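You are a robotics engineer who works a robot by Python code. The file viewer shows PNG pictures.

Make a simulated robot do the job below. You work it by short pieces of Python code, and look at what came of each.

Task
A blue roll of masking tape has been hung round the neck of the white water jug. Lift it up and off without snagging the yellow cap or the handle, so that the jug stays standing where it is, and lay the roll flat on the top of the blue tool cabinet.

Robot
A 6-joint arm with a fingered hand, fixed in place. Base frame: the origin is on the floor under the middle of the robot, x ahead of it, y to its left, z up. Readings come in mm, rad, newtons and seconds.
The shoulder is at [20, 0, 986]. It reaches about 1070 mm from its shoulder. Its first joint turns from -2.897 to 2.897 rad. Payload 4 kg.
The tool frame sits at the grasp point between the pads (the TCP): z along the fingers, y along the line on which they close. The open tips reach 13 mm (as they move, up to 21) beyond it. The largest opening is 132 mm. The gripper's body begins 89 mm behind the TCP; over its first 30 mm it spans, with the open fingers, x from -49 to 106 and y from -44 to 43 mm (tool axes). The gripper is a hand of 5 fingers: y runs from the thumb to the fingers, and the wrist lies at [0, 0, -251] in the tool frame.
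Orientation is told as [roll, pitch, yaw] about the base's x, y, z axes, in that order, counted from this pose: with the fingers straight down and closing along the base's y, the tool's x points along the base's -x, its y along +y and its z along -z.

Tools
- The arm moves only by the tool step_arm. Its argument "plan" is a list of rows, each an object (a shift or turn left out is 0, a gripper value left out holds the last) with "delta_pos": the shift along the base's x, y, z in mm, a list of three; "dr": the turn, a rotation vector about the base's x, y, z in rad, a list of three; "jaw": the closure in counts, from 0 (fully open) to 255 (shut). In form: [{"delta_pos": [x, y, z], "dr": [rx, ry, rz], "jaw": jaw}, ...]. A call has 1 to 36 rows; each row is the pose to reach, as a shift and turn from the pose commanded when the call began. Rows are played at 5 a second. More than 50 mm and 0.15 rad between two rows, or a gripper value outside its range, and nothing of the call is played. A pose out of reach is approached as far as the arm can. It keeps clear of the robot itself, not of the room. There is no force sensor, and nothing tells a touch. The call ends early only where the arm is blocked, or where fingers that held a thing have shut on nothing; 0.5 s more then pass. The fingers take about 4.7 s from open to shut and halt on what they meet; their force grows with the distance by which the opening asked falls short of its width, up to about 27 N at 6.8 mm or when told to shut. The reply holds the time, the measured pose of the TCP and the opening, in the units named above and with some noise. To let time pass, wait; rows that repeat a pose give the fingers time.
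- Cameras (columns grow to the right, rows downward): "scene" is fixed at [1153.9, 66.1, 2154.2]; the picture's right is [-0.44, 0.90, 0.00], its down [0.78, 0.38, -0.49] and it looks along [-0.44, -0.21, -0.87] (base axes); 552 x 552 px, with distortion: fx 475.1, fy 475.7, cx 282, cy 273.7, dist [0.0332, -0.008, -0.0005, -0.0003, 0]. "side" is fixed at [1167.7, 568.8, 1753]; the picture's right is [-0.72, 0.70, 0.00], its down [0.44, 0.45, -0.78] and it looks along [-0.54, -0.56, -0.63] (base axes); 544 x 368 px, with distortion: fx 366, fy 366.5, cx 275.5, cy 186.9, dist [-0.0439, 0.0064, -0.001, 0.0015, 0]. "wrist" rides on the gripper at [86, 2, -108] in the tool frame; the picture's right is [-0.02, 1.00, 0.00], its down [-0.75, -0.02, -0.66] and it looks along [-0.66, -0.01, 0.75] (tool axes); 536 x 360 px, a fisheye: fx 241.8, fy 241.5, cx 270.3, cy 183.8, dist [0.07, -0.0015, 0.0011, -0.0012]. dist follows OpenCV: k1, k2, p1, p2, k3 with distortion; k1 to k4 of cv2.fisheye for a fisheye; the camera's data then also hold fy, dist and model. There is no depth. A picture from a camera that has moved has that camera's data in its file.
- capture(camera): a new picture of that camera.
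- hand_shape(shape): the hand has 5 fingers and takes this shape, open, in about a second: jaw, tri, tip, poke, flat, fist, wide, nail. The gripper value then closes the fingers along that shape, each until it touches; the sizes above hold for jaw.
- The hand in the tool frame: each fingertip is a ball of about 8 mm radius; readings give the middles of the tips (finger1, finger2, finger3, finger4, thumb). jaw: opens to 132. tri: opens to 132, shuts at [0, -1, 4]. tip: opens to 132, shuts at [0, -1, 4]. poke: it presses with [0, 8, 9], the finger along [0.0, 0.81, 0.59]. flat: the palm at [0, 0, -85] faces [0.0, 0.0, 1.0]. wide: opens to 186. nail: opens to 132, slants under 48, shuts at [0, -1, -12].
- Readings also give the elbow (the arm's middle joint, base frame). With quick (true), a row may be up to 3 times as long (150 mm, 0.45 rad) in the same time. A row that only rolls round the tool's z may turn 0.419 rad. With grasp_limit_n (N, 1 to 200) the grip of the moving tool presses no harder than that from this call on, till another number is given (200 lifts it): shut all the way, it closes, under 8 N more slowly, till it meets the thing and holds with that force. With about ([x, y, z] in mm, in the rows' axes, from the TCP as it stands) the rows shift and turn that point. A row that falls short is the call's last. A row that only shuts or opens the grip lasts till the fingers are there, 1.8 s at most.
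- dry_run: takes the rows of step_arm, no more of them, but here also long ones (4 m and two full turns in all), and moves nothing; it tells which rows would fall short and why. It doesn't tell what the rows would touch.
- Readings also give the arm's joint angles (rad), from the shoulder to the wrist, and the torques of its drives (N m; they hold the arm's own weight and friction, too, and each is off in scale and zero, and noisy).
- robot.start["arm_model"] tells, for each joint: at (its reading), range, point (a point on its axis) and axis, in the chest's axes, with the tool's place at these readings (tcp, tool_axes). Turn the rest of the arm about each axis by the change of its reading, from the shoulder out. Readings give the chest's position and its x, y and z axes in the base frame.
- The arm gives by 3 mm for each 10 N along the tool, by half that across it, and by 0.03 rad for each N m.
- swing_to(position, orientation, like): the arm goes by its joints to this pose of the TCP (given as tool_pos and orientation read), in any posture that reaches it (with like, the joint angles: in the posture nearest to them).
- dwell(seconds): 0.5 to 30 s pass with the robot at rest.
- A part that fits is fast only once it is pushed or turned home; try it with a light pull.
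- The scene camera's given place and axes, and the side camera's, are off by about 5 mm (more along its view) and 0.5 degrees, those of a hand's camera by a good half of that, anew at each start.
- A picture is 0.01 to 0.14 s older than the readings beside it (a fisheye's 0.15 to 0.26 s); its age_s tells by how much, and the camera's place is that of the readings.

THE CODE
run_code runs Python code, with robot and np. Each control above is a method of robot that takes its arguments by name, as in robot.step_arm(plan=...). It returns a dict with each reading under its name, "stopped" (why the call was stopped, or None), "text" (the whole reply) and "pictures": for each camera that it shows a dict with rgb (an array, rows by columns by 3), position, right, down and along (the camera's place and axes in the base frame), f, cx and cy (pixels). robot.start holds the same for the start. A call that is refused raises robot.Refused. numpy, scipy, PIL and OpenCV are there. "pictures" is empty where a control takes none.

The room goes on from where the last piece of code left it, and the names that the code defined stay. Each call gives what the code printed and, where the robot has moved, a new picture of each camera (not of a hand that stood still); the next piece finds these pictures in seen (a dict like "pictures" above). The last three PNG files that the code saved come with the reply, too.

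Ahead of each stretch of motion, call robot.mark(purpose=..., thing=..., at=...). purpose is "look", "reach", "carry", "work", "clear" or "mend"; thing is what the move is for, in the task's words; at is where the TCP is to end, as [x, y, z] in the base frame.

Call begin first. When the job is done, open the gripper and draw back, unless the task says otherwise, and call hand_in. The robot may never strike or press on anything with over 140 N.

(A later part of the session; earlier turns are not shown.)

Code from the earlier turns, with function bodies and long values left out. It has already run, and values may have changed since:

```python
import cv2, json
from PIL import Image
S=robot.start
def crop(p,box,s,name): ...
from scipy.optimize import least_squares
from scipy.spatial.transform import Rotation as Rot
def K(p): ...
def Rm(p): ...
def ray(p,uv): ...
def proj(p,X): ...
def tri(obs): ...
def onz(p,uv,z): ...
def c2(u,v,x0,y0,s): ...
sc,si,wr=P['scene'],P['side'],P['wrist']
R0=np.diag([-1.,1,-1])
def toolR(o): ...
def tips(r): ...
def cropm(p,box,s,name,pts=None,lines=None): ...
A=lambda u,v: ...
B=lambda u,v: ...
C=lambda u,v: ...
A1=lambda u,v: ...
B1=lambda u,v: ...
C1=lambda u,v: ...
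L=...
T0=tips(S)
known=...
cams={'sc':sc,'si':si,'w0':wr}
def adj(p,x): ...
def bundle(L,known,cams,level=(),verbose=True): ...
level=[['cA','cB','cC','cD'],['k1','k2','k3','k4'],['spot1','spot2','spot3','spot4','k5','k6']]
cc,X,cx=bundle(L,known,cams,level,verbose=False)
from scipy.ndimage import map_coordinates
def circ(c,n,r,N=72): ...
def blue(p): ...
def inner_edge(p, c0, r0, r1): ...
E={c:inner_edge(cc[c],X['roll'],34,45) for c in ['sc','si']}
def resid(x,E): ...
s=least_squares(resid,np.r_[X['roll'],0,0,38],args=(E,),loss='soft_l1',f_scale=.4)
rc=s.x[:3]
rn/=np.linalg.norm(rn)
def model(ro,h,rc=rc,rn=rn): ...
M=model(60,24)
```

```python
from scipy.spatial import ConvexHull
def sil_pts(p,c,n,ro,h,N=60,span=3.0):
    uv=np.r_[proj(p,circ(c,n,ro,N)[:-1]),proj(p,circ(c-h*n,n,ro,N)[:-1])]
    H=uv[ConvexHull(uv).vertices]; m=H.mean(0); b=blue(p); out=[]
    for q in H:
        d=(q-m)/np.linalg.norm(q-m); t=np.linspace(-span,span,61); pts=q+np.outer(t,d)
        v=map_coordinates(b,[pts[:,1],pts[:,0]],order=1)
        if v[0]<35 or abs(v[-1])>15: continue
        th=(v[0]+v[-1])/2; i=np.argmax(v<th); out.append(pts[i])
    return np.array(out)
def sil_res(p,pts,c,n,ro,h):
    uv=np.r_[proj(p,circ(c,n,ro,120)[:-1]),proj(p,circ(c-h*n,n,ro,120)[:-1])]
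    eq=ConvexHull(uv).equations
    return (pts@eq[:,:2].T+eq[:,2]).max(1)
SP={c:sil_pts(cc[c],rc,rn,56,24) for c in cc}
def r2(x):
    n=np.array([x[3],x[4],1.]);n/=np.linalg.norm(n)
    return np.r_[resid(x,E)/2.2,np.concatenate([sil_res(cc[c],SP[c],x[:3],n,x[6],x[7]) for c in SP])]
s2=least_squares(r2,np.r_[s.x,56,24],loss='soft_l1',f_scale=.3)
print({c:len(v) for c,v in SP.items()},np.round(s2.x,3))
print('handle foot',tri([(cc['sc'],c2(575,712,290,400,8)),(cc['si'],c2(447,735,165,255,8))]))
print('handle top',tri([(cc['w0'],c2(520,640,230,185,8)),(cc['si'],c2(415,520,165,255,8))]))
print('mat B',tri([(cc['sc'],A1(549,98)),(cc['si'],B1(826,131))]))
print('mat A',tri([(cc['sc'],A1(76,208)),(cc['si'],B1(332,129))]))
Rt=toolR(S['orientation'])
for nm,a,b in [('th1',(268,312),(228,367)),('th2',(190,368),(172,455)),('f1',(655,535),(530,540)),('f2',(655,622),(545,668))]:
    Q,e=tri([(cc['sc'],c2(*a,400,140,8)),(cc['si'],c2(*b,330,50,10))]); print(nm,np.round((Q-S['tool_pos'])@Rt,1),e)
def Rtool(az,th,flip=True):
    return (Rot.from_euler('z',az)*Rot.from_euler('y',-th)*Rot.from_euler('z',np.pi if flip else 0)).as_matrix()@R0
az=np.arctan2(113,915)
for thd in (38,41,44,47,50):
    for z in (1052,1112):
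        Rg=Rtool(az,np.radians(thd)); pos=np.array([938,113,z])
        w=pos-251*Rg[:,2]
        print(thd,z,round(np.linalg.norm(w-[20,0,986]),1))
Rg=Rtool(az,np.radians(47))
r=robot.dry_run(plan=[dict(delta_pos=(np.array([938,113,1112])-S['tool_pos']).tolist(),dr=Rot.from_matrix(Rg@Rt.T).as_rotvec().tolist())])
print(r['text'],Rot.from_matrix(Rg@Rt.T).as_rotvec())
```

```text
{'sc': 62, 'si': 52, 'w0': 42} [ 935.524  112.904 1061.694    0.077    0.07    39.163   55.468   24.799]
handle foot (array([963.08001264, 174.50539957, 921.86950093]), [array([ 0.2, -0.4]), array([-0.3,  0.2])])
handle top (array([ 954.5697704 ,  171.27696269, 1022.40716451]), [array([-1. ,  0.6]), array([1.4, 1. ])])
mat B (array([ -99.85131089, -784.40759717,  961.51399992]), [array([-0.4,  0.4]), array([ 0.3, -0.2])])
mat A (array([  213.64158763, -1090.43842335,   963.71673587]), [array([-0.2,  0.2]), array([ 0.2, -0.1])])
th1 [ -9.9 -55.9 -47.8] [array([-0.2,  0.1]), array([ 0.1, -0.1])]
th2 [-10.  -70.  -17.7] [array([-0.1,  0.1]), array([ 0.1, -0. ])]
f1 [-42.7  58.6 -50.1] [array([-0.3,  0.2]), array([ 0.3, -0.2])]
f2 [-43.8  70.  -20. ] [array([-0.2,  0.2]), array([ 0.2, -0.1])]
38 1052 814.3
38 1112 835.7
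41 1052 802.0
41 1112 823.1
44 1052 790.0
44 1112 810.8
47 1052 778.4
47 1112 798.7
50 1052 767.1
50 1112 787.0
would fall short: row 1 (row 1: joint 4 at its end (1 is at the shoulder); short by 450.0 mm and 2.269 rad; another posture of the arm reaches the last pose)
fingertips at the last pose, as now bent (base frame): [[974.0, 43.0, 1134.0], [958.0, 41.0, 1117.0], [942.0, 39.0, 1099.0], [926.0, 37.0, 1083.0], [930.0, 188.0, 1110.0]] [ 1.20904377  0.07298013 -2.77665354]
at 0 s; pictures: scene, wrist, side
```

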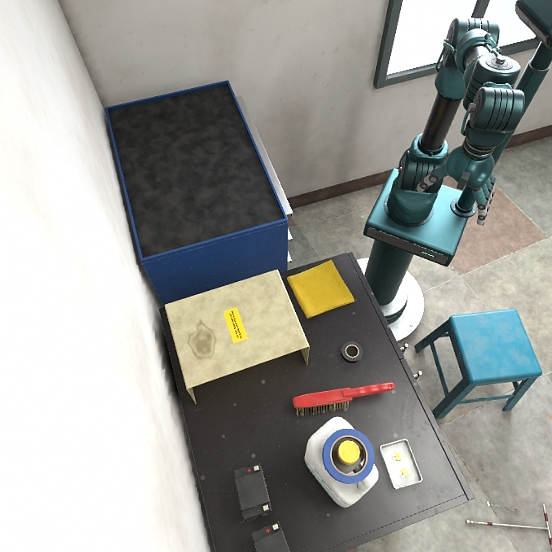

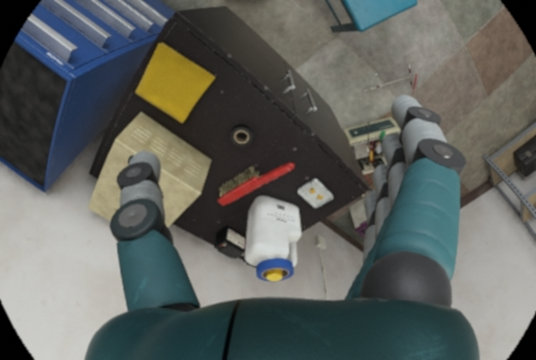

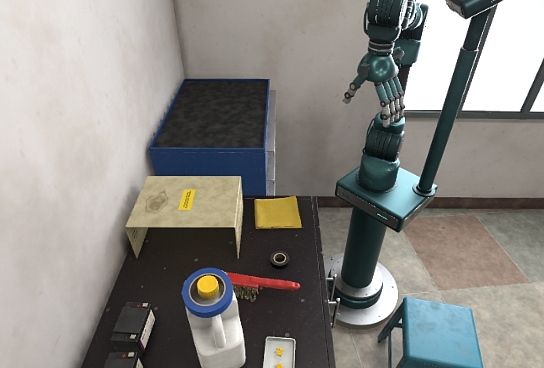

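```python
robot.mark(purpose="reach",thing="blue roll of masking tape",at=[936,113,1052])
r=robot.hand_shape(shape='tri'); print(r['text'])
AM=S['arm_model']
def fk(q):
    T=np.eye(4)
    for i in range(7):
        a=np.array(AM['axis'][i],float)
        if np.linalg.norm(a)<.5: continue
        R=Rot.from_rotvec(a/np.linalg.norm(a)*(q[i]-AM['at'][i])).as_matrix(); p=np.array(AM['point'][i])
        M=np.eye(4);M[:3,:3]=R;M[:3,3]=p-R@p; T=T@M
    return T[:3,:3]@AM['tcp']+T[:3,3]+[0,0,986], T[:3,:3]@np.array(AM['tool_axes']).T
def ik(pos,R,q0):
    idx=[0,1,3,4,5,6]
    def f(x):
        q=np.zeros(7);q[idx]=x;p,Rr=fk(q); return np.r_[p-pos,300*Rot.from_matrix(Rr@R.T).as_rotvec()]
    s=least_squares(f,np.array(q0)[idx]); q=np.zeros(7);q[idx]=s.x; return q,np.abs(s.fun).max()
print(fk(r['joint angles']))
print(ik(np.array([936,113,1052]),Rtool(az,np.radians(43)),[-.12,1.0,0,.7,0,.9,1.57]))
```

```text
time: 0.9
tool_pos: [363.9, 106.8, 1296.2]
orientation: [-0.001, -0.001, 0.0]
width: 131.8
shape: tri
fingertips: [[35.7, 98.6, -8.4], [11.8, 73.9, 4.9], [-12.5, 74.3, 5.4], [-34.2, 97.4, -8.3], [0.0, -75.3, 2.4]]
joint angles: [-0.3, -0.054, 0.0, 1.44, -0.003, 1.756, -1.267]
joint torques: [0.21, -8.84, 0.67, -9.22, 0.0, -0.09, 0.14]
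elbow: [34.9, 3.2, 1443.5]
chest position: [-0.8, -0.3, 985.0]
chest axes: [[1.0, 0.0, 0.0], [0.0, 1.0, 0.0], [0.0, 0.0, 1.0]]
(array([ 363.33070665,  106.35873887, 1296.17050974]), array([[-0.99999969,  0.00079434, -0.00027175],
       [ 0.00079466,  0.99999962, -0.00061596],
       [ 0.00027126, -0.00061618, -0.99999994]]))
(array([-0.12258325,  0.94598539,  0.        ,  0.69103516, -0.0002955 ,  0.75404551,  1.57086386]), np.float64(2.2737367544323206e-13))
at 1 s; pictures: scene, wrist, side
```

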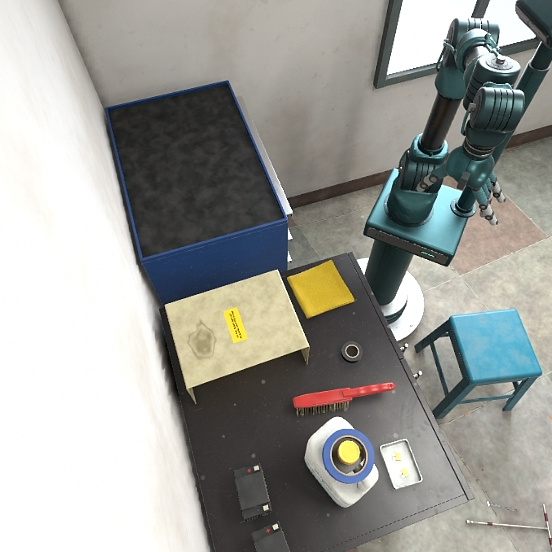

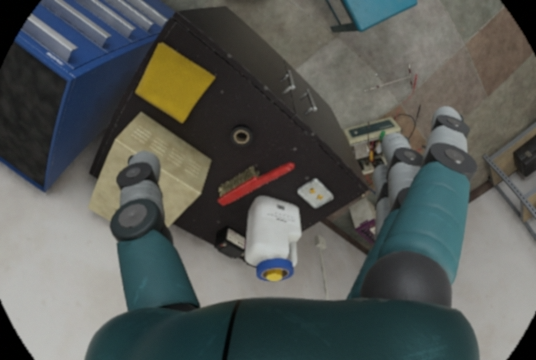

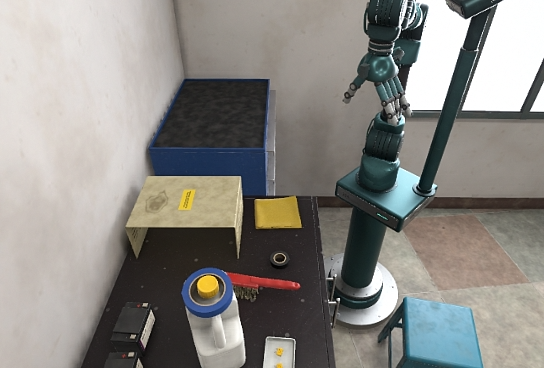

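```python
def Rtilt(n):
    n=np.array(n,float);n/=np.linalg.norm(n); a=np.cross([0,0,1],n); return Rot.from_rotvec(a/np.linalg.norm(a)*np.arccos(n[2])).as_matrix()
def rows(p0,Rs,poses,jaw=None):
    out=[];pp,Rp=p0,Rs;mx=[0,0]
    for i,(p,R) in enumerate(poses):
        d=dict(delta_pos=(p-p0).tolist(),dr=Rot.from_matrix(R@Rs.T).as_rotvec().tolist())
        if jaw is not None: d['jaw']=int(jaw[i] if np.ndim(jaw) else jaw)
        mx=[max(mx[0],np.linalg.norm(p-pp)),max(mx[1],Rot.from_matrix(R@Rp.T).magnitude())];pp,Rp=p,R
        out.append(d)
    print('rows',len(out),'max step',np.round(mx,3)); return out
def prof(N,a=3,b=4):
    v=np.ones(N); v[:a]=(np.arange(a)+1)/(a+1); v[N-b:]=np.minimum(v[N-b:],(np.arange(b)[::-1]+1)/(b+1)); return np.cumsum(v)/v.sum()
rc=s2.x[:3].copy(); rn=np.array([s2.x[3],s2.x[4],1]); rn/=np.linalg.norm(rn)
thr=np.radians(47); fw=np.array([np.cos(az),np.sin(az),0])
Rg=Rtilt(rn)@Rtool(az,thr); pg=rc+Rtilt(rn)@(-6*fw-np.array([0,0,4.5]))
pre=pg-70*Rg[:,2]
p0=np.array(r['tool_pos']); Rs=R0.copy()
q0=np.array(r['joint angles'])
qg,e=ik(pg,Rg,[-.12,1.0,0,.7,0,.9,1.57]); qp,e=ik(pre,Rg,qg); print(pg,pre,qg,qp)
poses=[]
for t in prof(25):
    Rb=(Rot.from_euler('z',.3+(az-.3)*t)*Rot.from_euler('y',-thr*t)*Rot.from_euler('z',-.3+(-np.pi+.3)*t)).as_matrix()@R0
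    R=Rot.from_rotvec(t*Rot.from_matrix(Rtilt(rn)).as_rotvec()).as_matrix()@Rb
    ctrl=(p0+pre)/2+np.array([60,0,40])
    poses.append(((1-t)**2*p0+2*t*(1-t)*ctrl+t*t*pre,R))
plan=rows(p0,Rs,poses,0)
q=q0
for p,R in poses[::3]:
    q,e=ik(p,R,q); print(np.round(p),np.round(q,2),round(e,2))
print(robot.dry_run(plan=plan)['text'])
```

```text
[ 929.24338523  111.87203404 1057.72582578] [ 882.25971856  109.08438863 1109.54053508] [-0.14571192  0.93042361  0.          0.70142409  0.0811277   0.77251045  1.48897964] [-0.15188905  0.75635554  0.          0.90862595  0.0842531   0.73952974  1.49340202]
rows 25 max step [29.205  0.144]
[ 371.  107. 1295.] [-0.29 -0.04  0.    1.43 -0.    1.74 -1.24] 0.0
[ 437.  107. 1283.] [-0.25  0.05  0.    1.37 -0.04  1.64 -0.94] 0.0
[ 519.  107. 1264.] [-0.24  0.17  0.    1.28  0.14  1.5  -0.7 ] 0.0
[ 598.  108. 1242.] [-0.19  0.28  0.    1.21  0.04  1.37 -0.23] 0.0
[ 671.  108. 1216.] [-0.18  0.39  0.    1.14  0.04  1.22  0.17] 0.0
[ 740.  108. 1188.] [-0.16  0.5   0.    1.07  0.05  1.08  0.57] 0.0
[ 804.  109. 1156.] [-0.16  0.6   0.    1.    0.06  0.93  0.96] 0.0
[ 860.  109. 1124.] [-0.15  0.71  0.    0.94  0.08  0.8   1.33] 0.0
[ 882.  109. 1110.] [-0.15  0.76  0.    0.91  0.08  0.74  1.49] 0.0
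every row is in reach
fingertips at the last pose, as now bent (base frame): [[914.0, 16.0, 1144.0], [903.0, 37.0, 1118.0], [886.0, 34.0, 1102.0], [863.0, 7.0, 1097.0], [874.0, 184.0, 1102.0]]
at 1 s; pictures: scene, wrist, side
```

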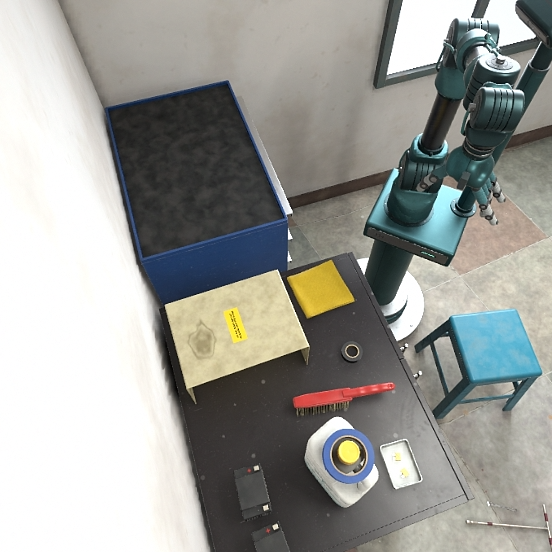

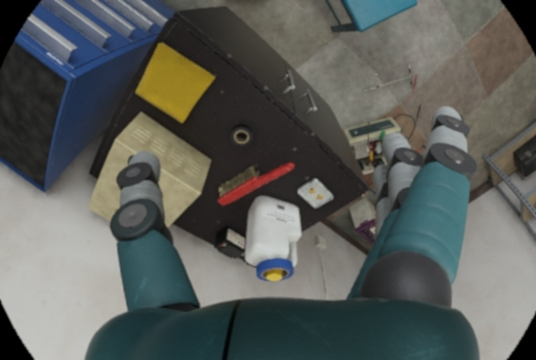

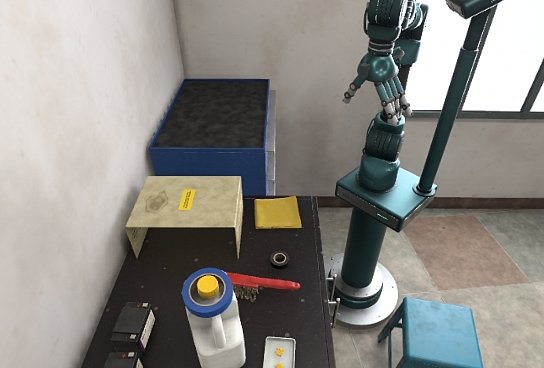

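```python
poses=[]
for t in prof(25):
    q=q0+(qp-q0)*t; u=np.clip((t-.3)/.7,0,1); q[4]=qp[4]*u*u*(3-2*u)
    p,R=fk(q); poses.append((p,Rot.from_matrix(R).as_matrix()))
plan=rows(p0,Rs,poses,0)
print(np.round([p for p,_ in poses[::3]]))
d=robot.dry_run(plan=plan)['text']; print(d)
if d.startswith('every'):
    robot.mark(purpose="reach",thing="blue roll of masking tape",at=pg.round().tolist())
    r=robot.step_arm(plan=plan); print(r['text']); cur=poses[-1]
    print(cur[0],Rot.from_matrix(toolR(r['orientation'])@cur[1].T).as_rotvec())
```

```text
rows 25 max step [27.713  0.146]
[[ 370.  108. 1295.]
 [ 430.  119. 1282.]
 [ 509.  131. 1263.]
 [ 587.  139. 1240.]
 [ 663.  140. 1214.]
 [ 735.  135. 1186.]
 [ 802.  125. 1155.]
 [ 859.  114. 1123.]
 [ 882.  109. 1110.]]
every row is in reach
fingertips at the last pose, as now bent (base frame): [[914.0, 16.0, 1144.0], [903.0, 37.0, 1118.0], [886.0, 34.0, 1102.0], [863.0, 7.0, 1097.0], [874.0, 184.0, 1102.0]]
time: 6.3
tool_pos: [881.8, 108.5, 1109.1]
orientation: [0.082, 0.735, -2.959]
width: 131.8
shape: tri
fingertips: [[35.6, 102.0, -12.3], [11.8, 73.9, 4.9], [-12.5, 74.3, 5.4], [-35.5, 102.2, -11.9], [0.0, -75.3, 2.4]]
joint angles: [-0.152, 0.754, 0.0, 0.915, 0.084, 0.733, 1.492]
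joint torques: [-0.21, -32.89, 0.61, -10.45, 0.13, -1.07, 0.08]
elbow: [357.9, 51.7, 1290.9]
joints allow a turn about the tool's z of: [1.396, -4.363]
chest position: [-0.8, -0.3, 985.0]
chest axes: [[1.0, 0.0, 0.0], [0.0, 1.0, 0.0], [0.0, 0.0, 1.0]]
[ 882.25971856  109.08438863 1109.54053508] [-0.0006547  -0.00133763  0.00218896]
at 6 s; pictures: scene, wrist, side
```

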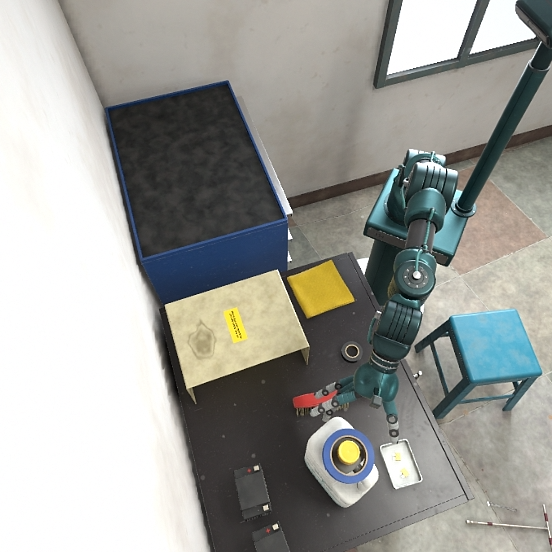

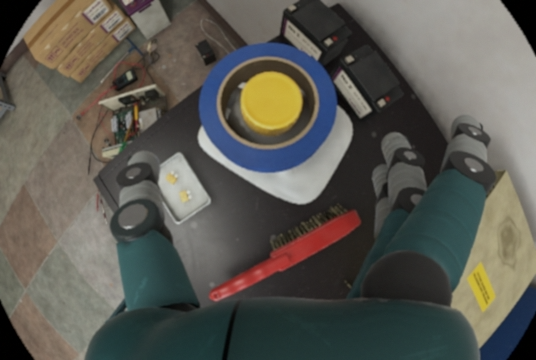

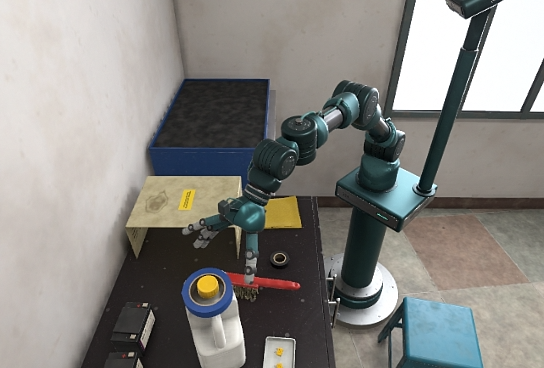

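```python
P1=dict(seen); r1=r
cams['w1']=P1['wrist']; w1=adj(P1['wrist'],cx[12:18]); sc1=adj(P1['scene'],cx[:6]); si1=adj(P1['side'],cx[6:12])
M=[circ(rc,rn,39.2),circ(rc,rn,55.5),circ(rc-24.8*rn,rn,55.5),circ(X['cap'],[0,0,1],23)]
cropm(w1,(185,30,365,215),5,'a.png',None,M)
cropm(si1,(170,190,290,330),7,'b.png',tips(r))
cropm(sc1,(290,360,430,490),7,'c.png',tips(r))
```

```text
at 6 s; pictures: a.png, b.png, c.png
```

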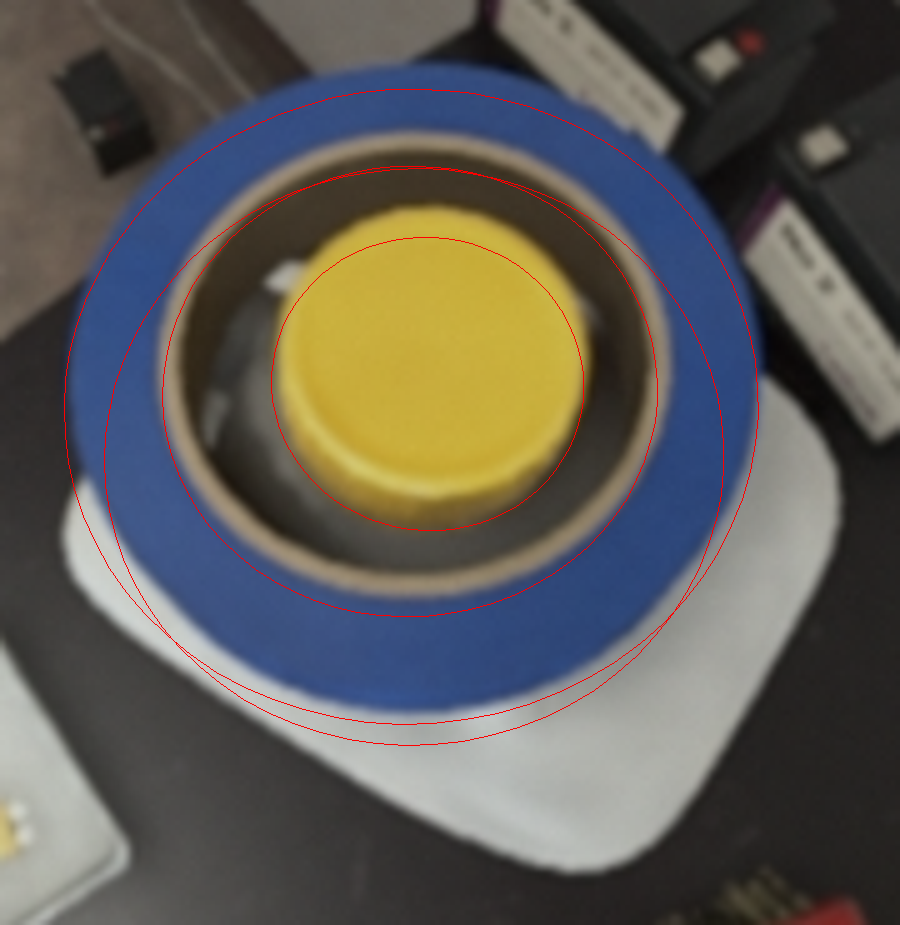

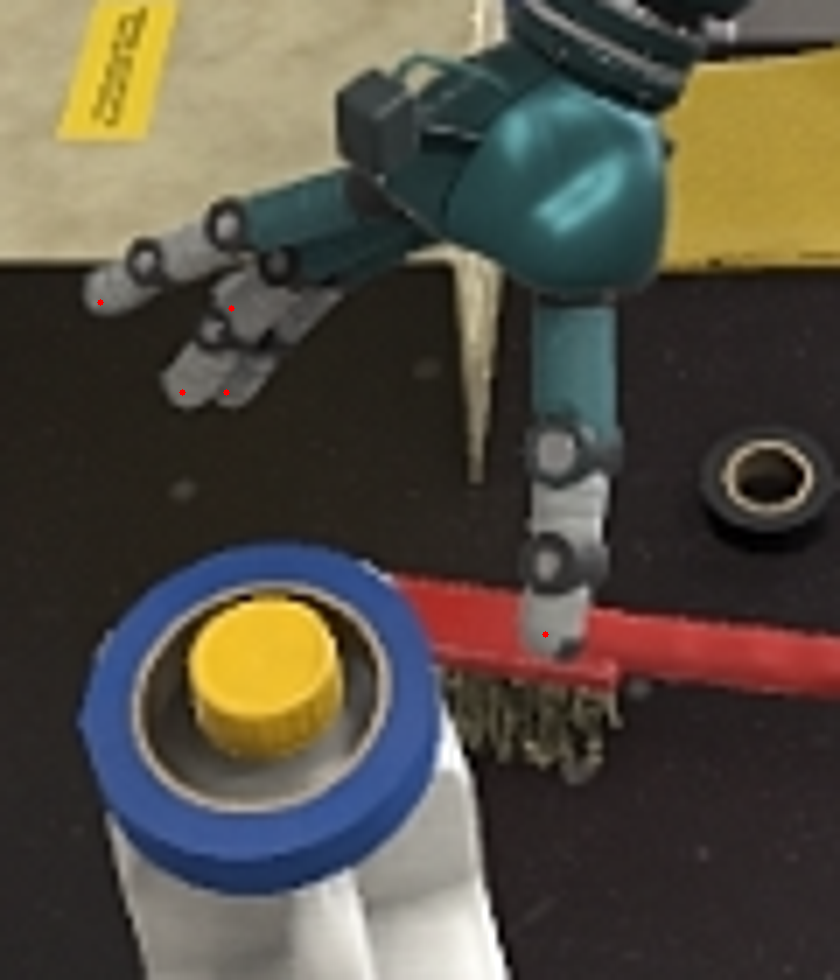

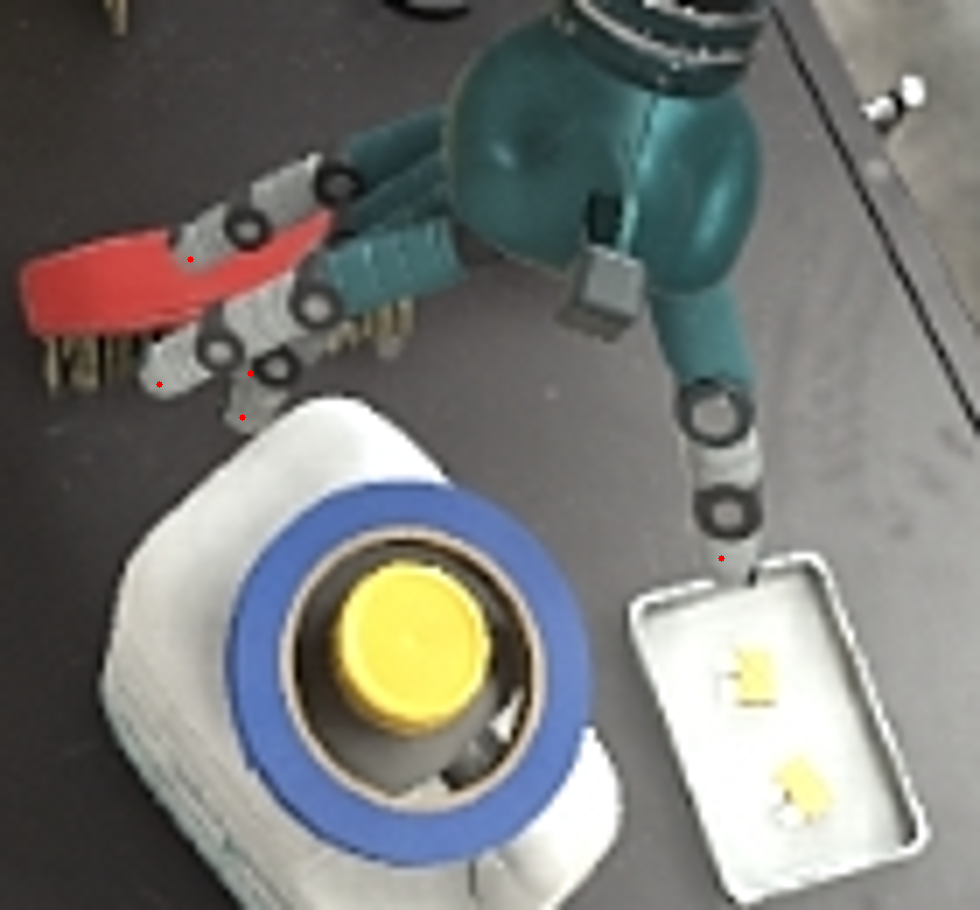

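```python
for n in X: print(n,np.round(proj(w1,X[n])[0],1))
crop(w1,(80,0,420,310),3,'a.png')
crop(sc,(220,420,490,552),4,'b.png')
crop(si,(90,280,340,368),4,'c.png')
```

```text
cap [270.2 105.3]
roll [266.2 105.1]
cA [566.1 394.7]
cB [481.7 482.5]
cC [434.1 444.8]
cD [563.2 298. ]
k1 [542.3 265.3]
k2 [440.5 390.6]
k3 [381.2 318. ]
k4 [507.7 171.1]
k5 [345.7 281.7]
k6 [452.1 174.9]
y1 [302.9 383.6]
y2 [361.8 339.7]
tape [290.4 326.1]
spot1 [300.5 369.7]
spot2 [214.  288.7]
spot3 [395.2 234.4]
spot4 [416.8 190.7]
hole [219.3 300.2]
at 6 s; pictures: a.png, b.png, c.png
```

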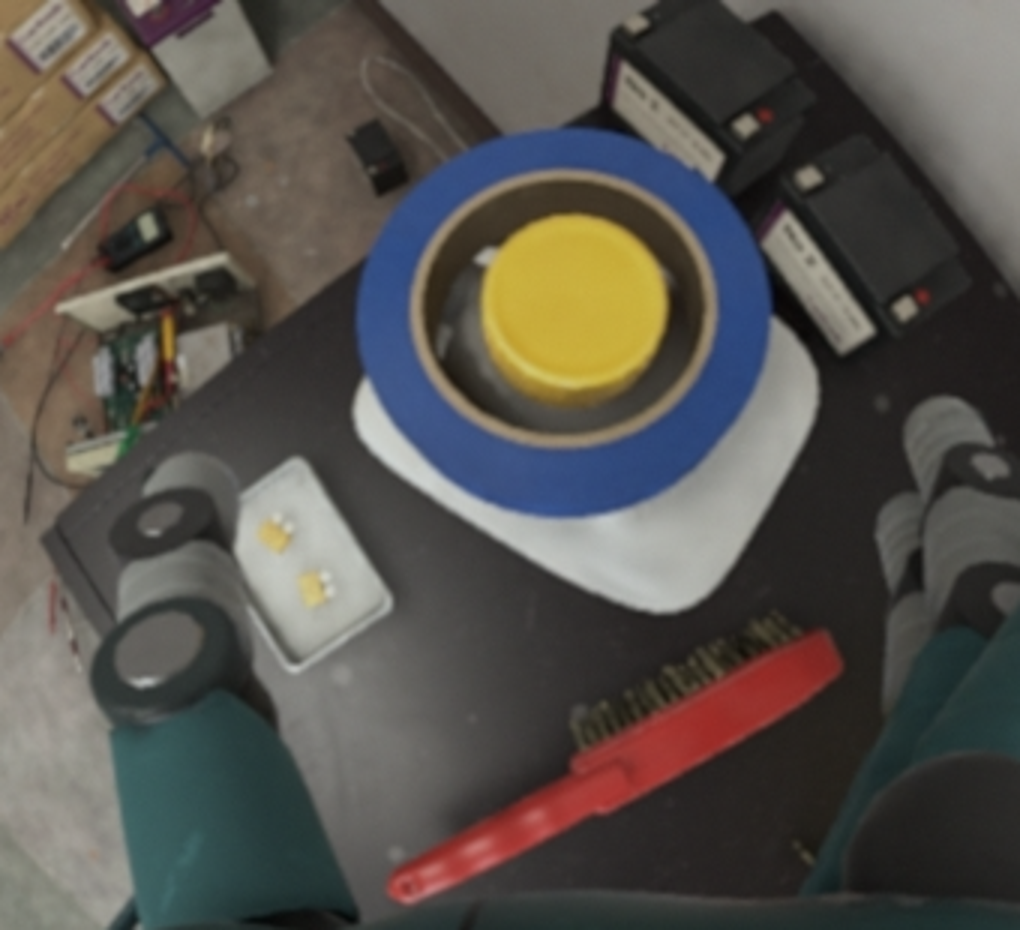

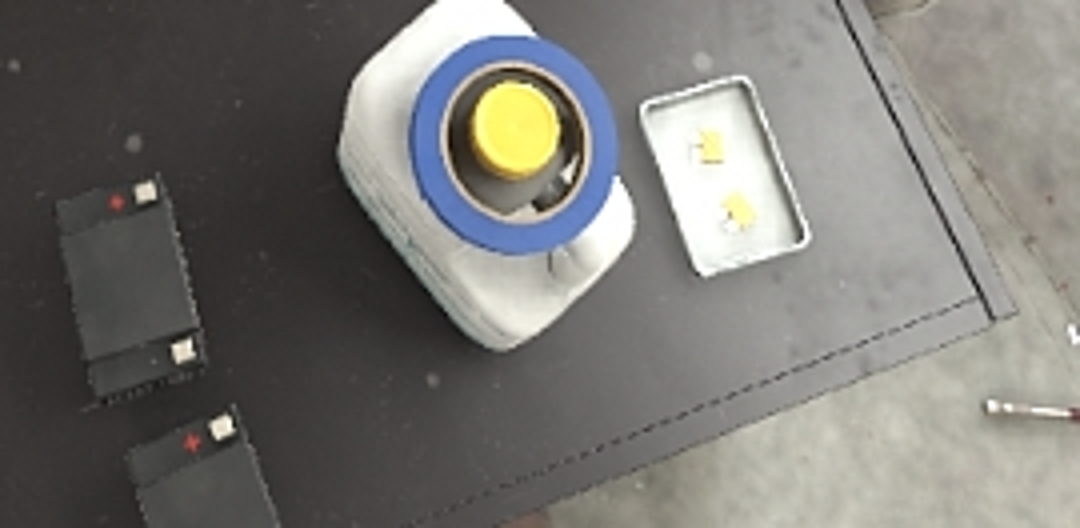

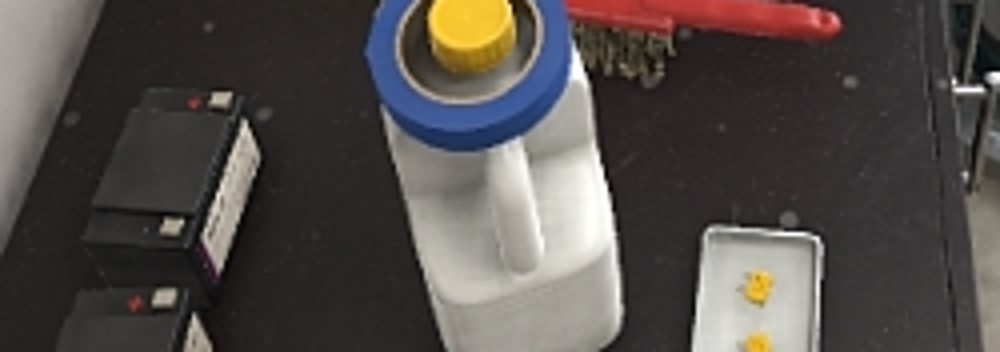

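```python
W=lambda u,v:c2(u,v,80,0,3); A2=lambda u,v:c2(u,v,220,420,4); B2=lambda u,v:c2(u,v,90,280,4)
L['hole']['w1']=W(409,886); L['spot2']['w1']=W(396,853)
L['t1']=dict(sc=A2(146,192),si=B2(221,100),w1=W(905,308))
L['t2']=dict(sc=A2(183,350),si=B2(172,225),w1=W(808,178))
L['t3']=dict(sc=A2(221,427),si=B2(164,297),w1=W(746,126))
L['r1']=dict(sc=A2(117,202),si=B2(194,103),w1=W(923,297))
L['r2']=dict(sc=A2(192,442),si=B2(134,304),w1=W(765,116))
L['spot5']=dict(sc=A2(134,143),si=B2(264,114),w1=W(881,402))
L['spot6']=dict(sc=A2(702,61),si=B2(789,218),w1=W(342,676),w0=C(908,712))
level[2]=['spot1','spot2','spot3','spot4','spot5','spot6','k5','k6']
T1=tips(r1)
known2=known+[('sc',T1[0],c2(165,372,290,360,7),1.),('sc',T1[4],c2(728,556,290,360,7),1.),
 ('si',T1[0],c2(106,291,170,190,7),1.),('si',T1[1],c2(186,384,170,190,7),1.),('si',T1[4],c2(551,631,170,190,7),1.)]
# edges in the close picture
def ring_peak(p,c0,n,r0,r1,N=60):
    im=p['rgb'].astype(float); g=im[...,0]*.5+im[...,1]*.5; out=[]
    U=circ([0,0,0],n,1,N)[:-1]
    for u in U:
        uv=proj(p,c0+np.outer(np.linspace(r0,r1,60),u)); v=map_coordinates(g,[uv[:,1],uv[:,0]],order=3); i=v.argmax()
        if 3<i<56: out.append(uv[i])
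    return np.array(out)
def ring_step(p,g,c0,n,r0,r1,N=60,minc=25):
    out=[]
    for u in circ([0,0,0],n,1,N)[:-1]:
        uv=proj(p,c0+np.outer(np.linspace(r0,r1,80),u)); v=map_coordinates(g,[uv[:,1],uv[:,0]],order=1)
        if v[0]-v[-1]<minc: continue
        out.append(uv[np.argmax(v<(v[0]+v[-1])/2)])
    return np.array(out)
sh=np.array([5.5,0,0])
E['w1']=ring_peak(w1,rc+sh,rn,35,43)
SP['w1']=sil_pts(w1,rc+sh,rn,55.5,24.8,span=5)
print(len(E['w1']),len(SP['w1']))
Lb={k:v for k,v in L.items() if k!='roll'}
# cap centre in the close picture, from its outline
capE=np.array([c2(u,v,185,30,5) for u,v in [(430,206),(350,230),(520,232),(296,290),(572,290),(279,355),(590,355),(300,425),(568,425),(360,480),(432,497),(505,481)]])
def capfit(p,z):
    Q=onz(p,capE,z); s=least_squares(lambda x:np.linalg.norm(Q[:,:2]-x[:2],axis=1)-x[2],[935,110,23]); return s.x
cf=capfit(w1,1073); Lb['cap']=dict(L['cap'],w1=proj(w1,[cf[0],cf[1],1073])[0]); print(cf)
names=list(Lb); X0=np.array([tri([(cams[c],uv) for c,uv in Lb[n].items()])[0] for n in names])
def cs(x): return {c:adj(p,x[0:6] if c.startswith('sc') else x[6:12] if c.startswith('si') else x[12:18]) for c,p in cams.items()}
def rollres(cc,y,E,SP):
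    n=np.array([y[3],y[4],1.]);n/=np.linalg.norm(n); r=[]
    for c,uv in E.items():
        d=ray(cc[c],uv); o=cc[c]['position']; Q=o+d*(((y[:3]-o)@n)/(d@n))[:,None]
        mmpp=np.linalg.norm(y[:3]-o)/cc[c]['f']
        r+=list((np.linalg.norm(Q-y[:3],axis=1)-y[5])/mmpp/.6)
    for c in SP: r+=list(sil_res(cc[c],SP[c],y[:3],n,y[6],y[7])/1.0)
    return r
def res(x):
    cc=cs(x); Xs=x[26:].reshape(-1,3)
    r=list(x[:18]/np.array([4,4,7,.006,.006,.006]*2+[2.5,2.5,4,.004,.004,.004]))
    for n,Xi in zip(names,Xs):
        for c,uv in Lb[n].items(): r+=list((proj(cc[c],Xi)[0]-uv)/(0.5 if c[0]=='w' else .35))
    for c,Xi,uv,s_ in known2: r+=list((proj(cc[c],Xi)[0]-uv)/s_)
    for g in level:
        z=np.array([Xs[names.index(n),2] for n in g]); r+=list(z-z.mean())
    return np.array(r+rollres(cc,x[18:26],E,SP))
sb=least_squares(res,np.r_[cx,s2.x,X0.ravel()],x_scale=np.r_[[1,1,1,.001,.001,.001]*3,1,1,1,.01,.01,1,1,1,np.ones(X0.size)],loss='soft_l1',f_scale=1.5,max_nfev=40)
cx=sb.x[:18]; cc=cs(sb.x); X=dict(zip(names,sb.x[26:].reshape(-1,3))); y=sb.x[18:26]
sd=np.sqrt(np.diag(np.linalg.inv(sb.jac.T@sb.jac)))
print(np.round(cx.reshape(3,6),4)); print(np.round(y,3),np.round(sd[18:26],3))
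for n in names: print(n,np.round(X[n],1),[np.round(proj(cc[c],X[n])[0]-uv,1).tolist() for c,uv in Lb[n].items()])
for c,Xi,uv,_ in known2: print(c,np.round(proj(cc[c],Xi)[0]-uv,1))
rc=y[:3].copy(); rn=np.array([y[3],y[4],1]); rn/=np.linalg.norm(rn)
M=[circ(rc,rn,y[5]),circ(rc,rn,y[6]),circ(rc-y[7]*rn,rn,y[6]),circ(X['cap'],[0,0,1],23)]
cropm(cc['w1'],(185,30,365,215),5,'a.png',None,M)
cropm(cc['si'],(165,255,265,368),8,'b.png',None,M)
cropm(cc['w0'],(230,185,320,295),8,'c.png',None,M)
```

```text
60 51
[936.37540892 109.42049396  23.10649517]
[[-3.5719 -3.5981 -8.9508  0.0009 -0.0056 -0.0003]
 [-2.2432 -0.0636 -2.9155 -0.0033  0.0056  0.0029]
 [ 0.3127  3.841   0.507  -0.0029  0.0075 -0.006 ]]
[ 939.757  113.783 1061.168    0.058    0.067   39.324   55.933   22.854] [0.793 0.644 1.3   0.007 0.007 0.166 0.247 0.993]
cap [ 935.4  110.7 1074. ] [[0.1, -0.1], [-0.2, -0.1], [-0.4, -0.3], [-0.2, -0.1]]
cA [  212.3 -1104.8   973.3] [[-0.0, 0.1], [0.1, -0.2]]
cB [-109.1 -782.7  973.4] [[-0.1, 0.1], [0.1, -0.1]]
cC [ 366.5 -310.4  973.2] [[0.1, -0.4], [-0.2, 0.1], [0.2, 0.2]]
cD [ 688.5 -628.6  973.8] [[-0.1, -0.0], [0.2, 0.3], [-0.1, 0.0]]
k1 [ 774.  -497.3  954.5] [[0.1, 0.2], [-0.1, 0.1], [-0.8, -0.3]]
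k2 [ 530.5 -263.2  953.8] [[-0.1, -0.1], [0.0, -0.2], [0.4, 0.1]]
k3 [709.1 -79.6 954.3] [[-0.0, 0.3], [0.2, -0.1], [-0.3, -0.2]]
k4 [ 951.  -315.9  953.7] [[0.3, -0.1], [-0.4, -0.1]]
k5 [709.3 -78.7 803.7] [[-0.0, -0.0], [0.1, 0.1], [-0.1, 0.2]]
k6 [ 952.2 -315.5  803.8] [[0.0, -0.0], [-0.1, 0.0]]
y1 [451.8 -30.3 805.2] [[0.1, -0.0], [-0.4, -0.1], [0.3, -0.2]]
y2 [ 575.2 -139.7  809.2] [[-0.2, 0.2], [-0.0, -0.7], [1.1, -0.3]]
tape [617.8  23.7 822.9] [[-0.1, -0.1], [0.1, 0.1], [-0.0, 0.2]]
spot1 [492.3 -18.3 803.6] [[-0.2, -0.1], [0.0, -0.1], [0.5, 0.1]]
spot2 [673.9 177.5 803.7] [[0.0, 0.2], [0.1, 0.2], [0.4, 0.5], [0.9, 1.1]]
spot3 [ 811.5 -173.8  803.9] [[-0.0, -0.1], [0.0, 0.1]]
spot4 [ 906.  -215.8  803.9] [[-0.1, 0.1], [0.1, 0.0]]
hole [687.9 158.6 877.2] [[0.8, 0.5], [-0.2, 0.2], [0.9, 1.1]]
t1 [1034.5  -74.4  889.1] [[0.0, -0.2], [-0.2, 0.1], [-0.1, -0.1]]
t2 [1102.6  -13.7  889.6] [[0.0, -0.2], [0.0, 0.2], [0.2, -0.2]]
t3 [1128.9   24.6  889.3] [[-0.0, -0.1], [-0.1, 0.0], [-0.2, -0.0]]
r1 [1047.3  -89.2  882.9] [[-0.2, -0.2], [0.2, 0.0], [-0.2, -0.3]]
r2 [1143.6   12.1  883. ] [[-0.3, 0.0], [0.1, -0.1], [-0.3, -0.1]]
spot5 [1003.3 -104.6  803.7] [[0.1, 0.1], [0.1, 0.1], [0.4, -0.0]]
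spot6 [785.4 221.6 804.2] [[0.1, 0.0], [-0.0, 0.5], [0.5, 0.7], [-0.0, 0.3]]
sc [-0.6 -0.3]
sc [ 0.2 -0.8]
si [0.1 0. ]
si [-0.2 -0. ]
w0 [3.7 1.2]
w0 [-0.5  2.5]
sc [-0.1 -0. ]
sc [-1.  -1.8]
si [0.6 0.8]
si [0.8 0.3]
si [ 0.1 -0.8]
at 6 s; pictures: a.png, b.png, c.png
```

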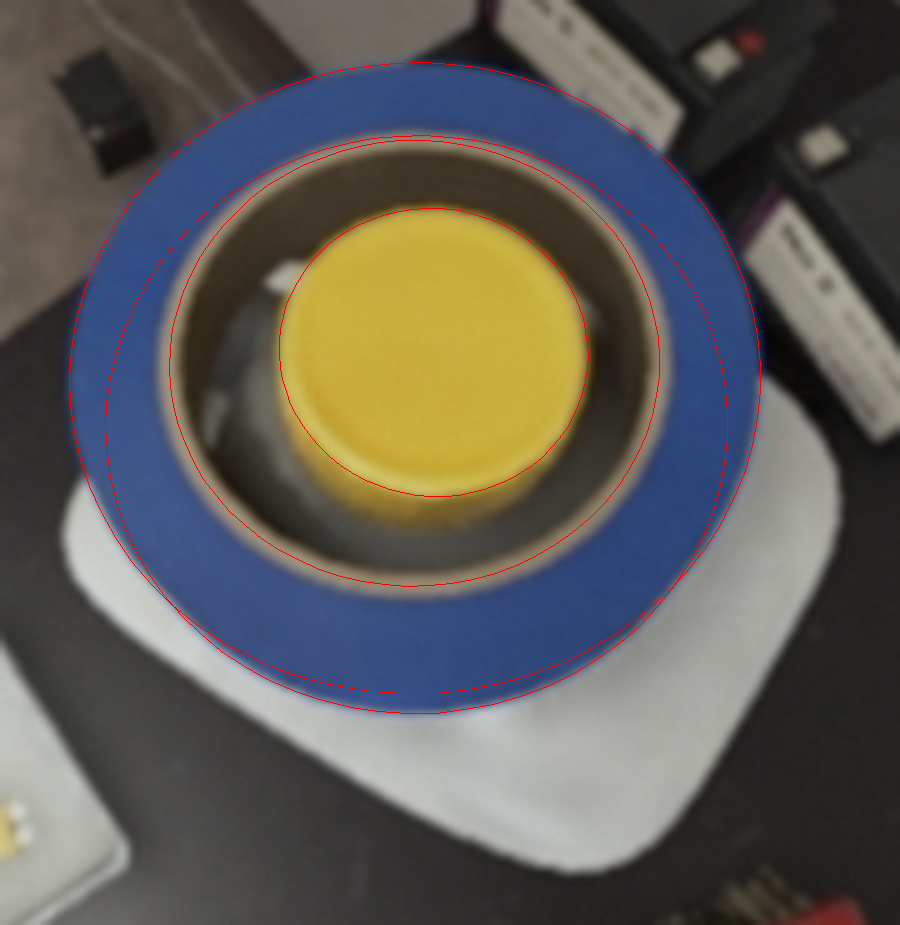

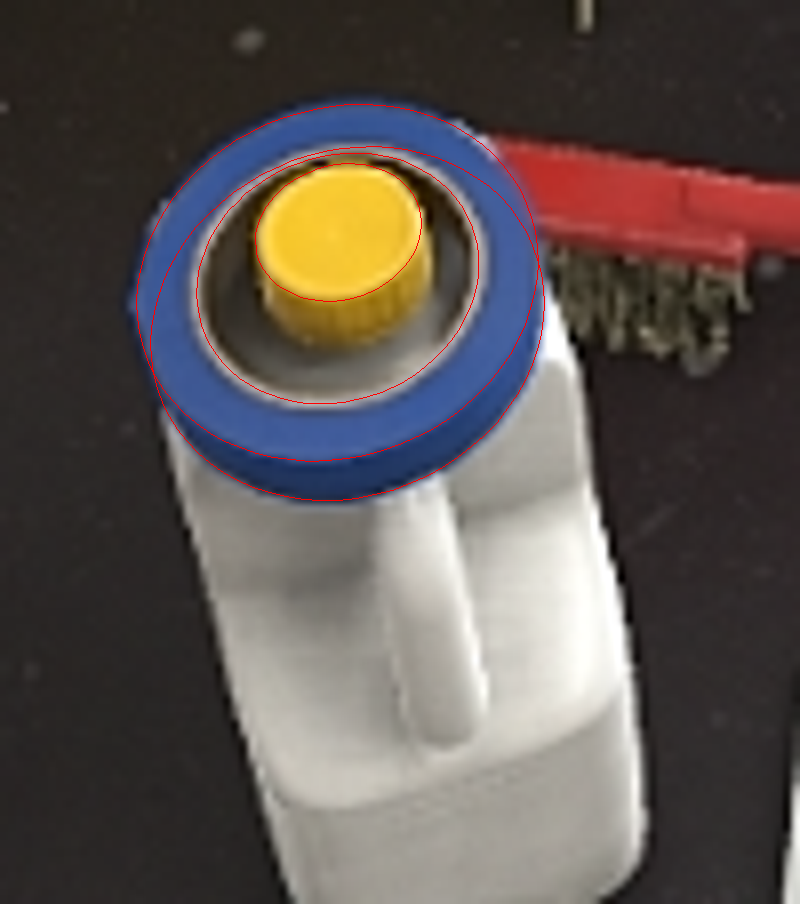

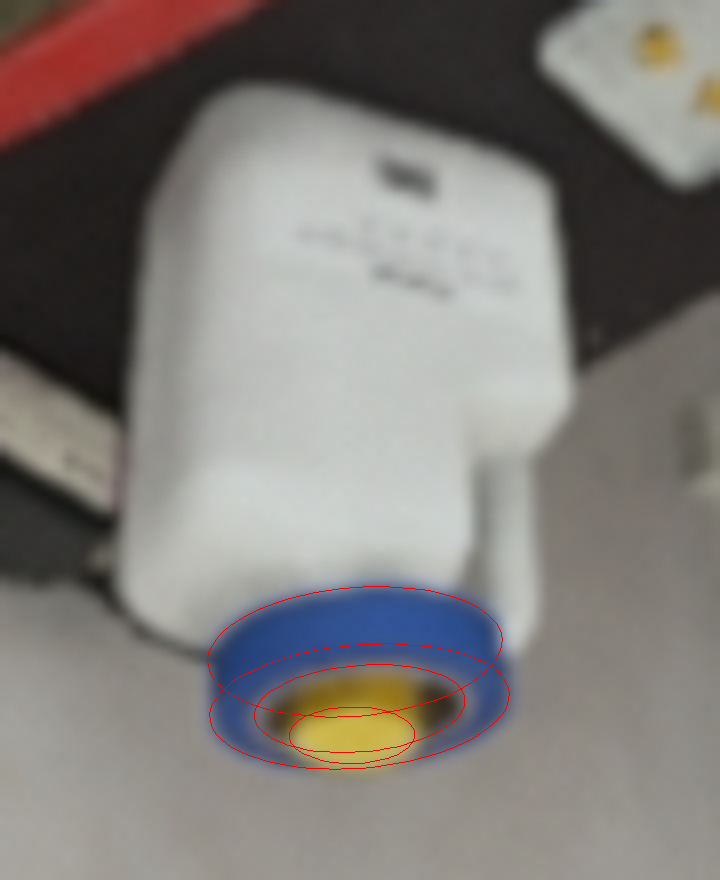

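```python
thr=np.radians(46)
Rg=Rtilt(rn)@Rtool(az,thr); pg=rc+Rtilt(rn)@(-5*fw-np.array([0,0,5.7]))+0.6*Rg[:,1]
print(pg,np.linalg.norm(pg-251*Rg[:,2]-[20,0,986]))
def lerp(a,b,t): return (a[0]+(b[0]-a[0])*t,Rot.from_rotvec(t*Rot.from_matrix(b[1]@a[1].T).as_rotvec()).as_matrix()@a[1])
meas=lambda r:(np.array(r['tool_pos']),toolR(r['orientation']))
cur=lerp(cur,meas(r),.5)
poses=[lerp(cur,(pg,Rg),t) for t in prof(7,1,3)]
plan=rows(*cur,poses,0)
d=robot.dry_run(plan=plan)['text']; print(d)
if d.startswith('every'):
    robot.mark(purpose="reach",thing="blue roll of masking tape",at=pg.round().tolist())
    r=robot.step_arm(plan=plan); print(r['text']); cur=poses[-1]
    print(cur[0],Rot.from_matrix(toolR(r['orientation'])@cur[1].T).as_rotvec())
    print('tips below top',(rc-tips(r))@rn, 'radial',np.linalg.norm(np.cross(tips(r)-rc,rn),axis=1))
```

```text
[ 934.54817034  112.20769586 1055.85476998] 794.92147825206
rows 7 max step [15.005  0.   ]
every row is in reach
fingertips at the last pose, as now bent (base frame): [[964.0, 15.0, 1094.0], [956.0, 41.0, 1064.0], [938.0, 38.0, 1048.0], [913.0, 6.0, 1047.0], [927.0, 188.0, 1049.0]]
time: 8.3
tool_pos: [934.0, 112.0, 1054.3]
orientation: [0.084, 0.736, -2.958]
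width: 131.8
shape: tri
fingertips: [[35.6, 102.0, -12.3], [11.8, 73.9, 4.9], [-12.5, 74.3, 5.4], [-35.5, 102.2, -11.9], [0.0, -75.3, 2.4]]
joint angles: [-0.147, 0.953, 0.0, 0.663, 0.084, 0.787, 1.484]
joint torques: [-0.17, -35.89, 0.61, -10.6, -0.05, -1.05, 0.11]
elbow: [410.6, 53.7, 1216.4]
joints allow a turn about the tool's z of: [1.396, -4.363]
chest position: [-0.8, -0.3, 985.0]
chest axes: [[1.0, 0.0, 0.0], [0.0, 1.0, 0.0], [0.0, 0.0, 1.0]]
[ 934.54817034  112.20769586 1055.85476998] [-0.00318972 -0.0012371   0.00236032]
tips below top [-27.22695681   1.94263623  19.78435172  24.24228912   9.2207285 ] radial [103.04004817  74.77821241  75.67626743 109.92097157  74.75266251]
at 8 s; pictures: scene, wrist, side
```

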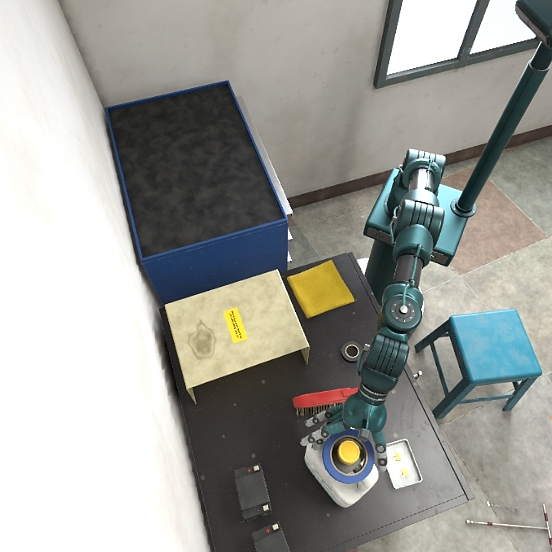

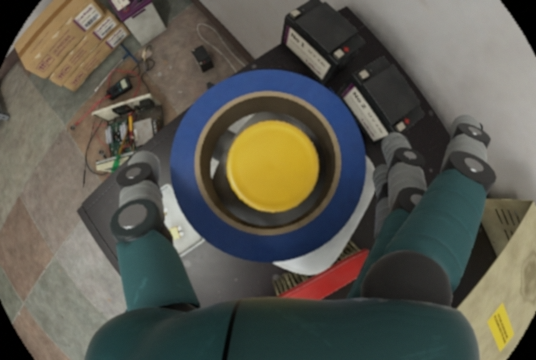

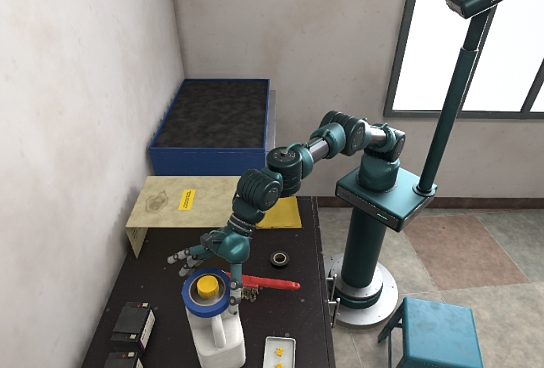

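```python
def ADJ(Pp): return dict(w=adj(Pp['wrist'],cx[12:18]),sc=adj(Pp['scene'],cx[:6]),si=adj(Pp['side'],cx[6:12]))
P2=ADJ(seen); r2_=r
cropm(P2['w'],(100,50,500,290),3,'a.png',tips(r),M)
cropm(P2['si'],(160,220,270,340),8,'b.png',tips(r),M[1:3])
cropm(P2['sc'],(290,390,410,500),8,'c.png',tips(r))
```

```text
at 8 s; pictures: a.png, b.png, c.png
```

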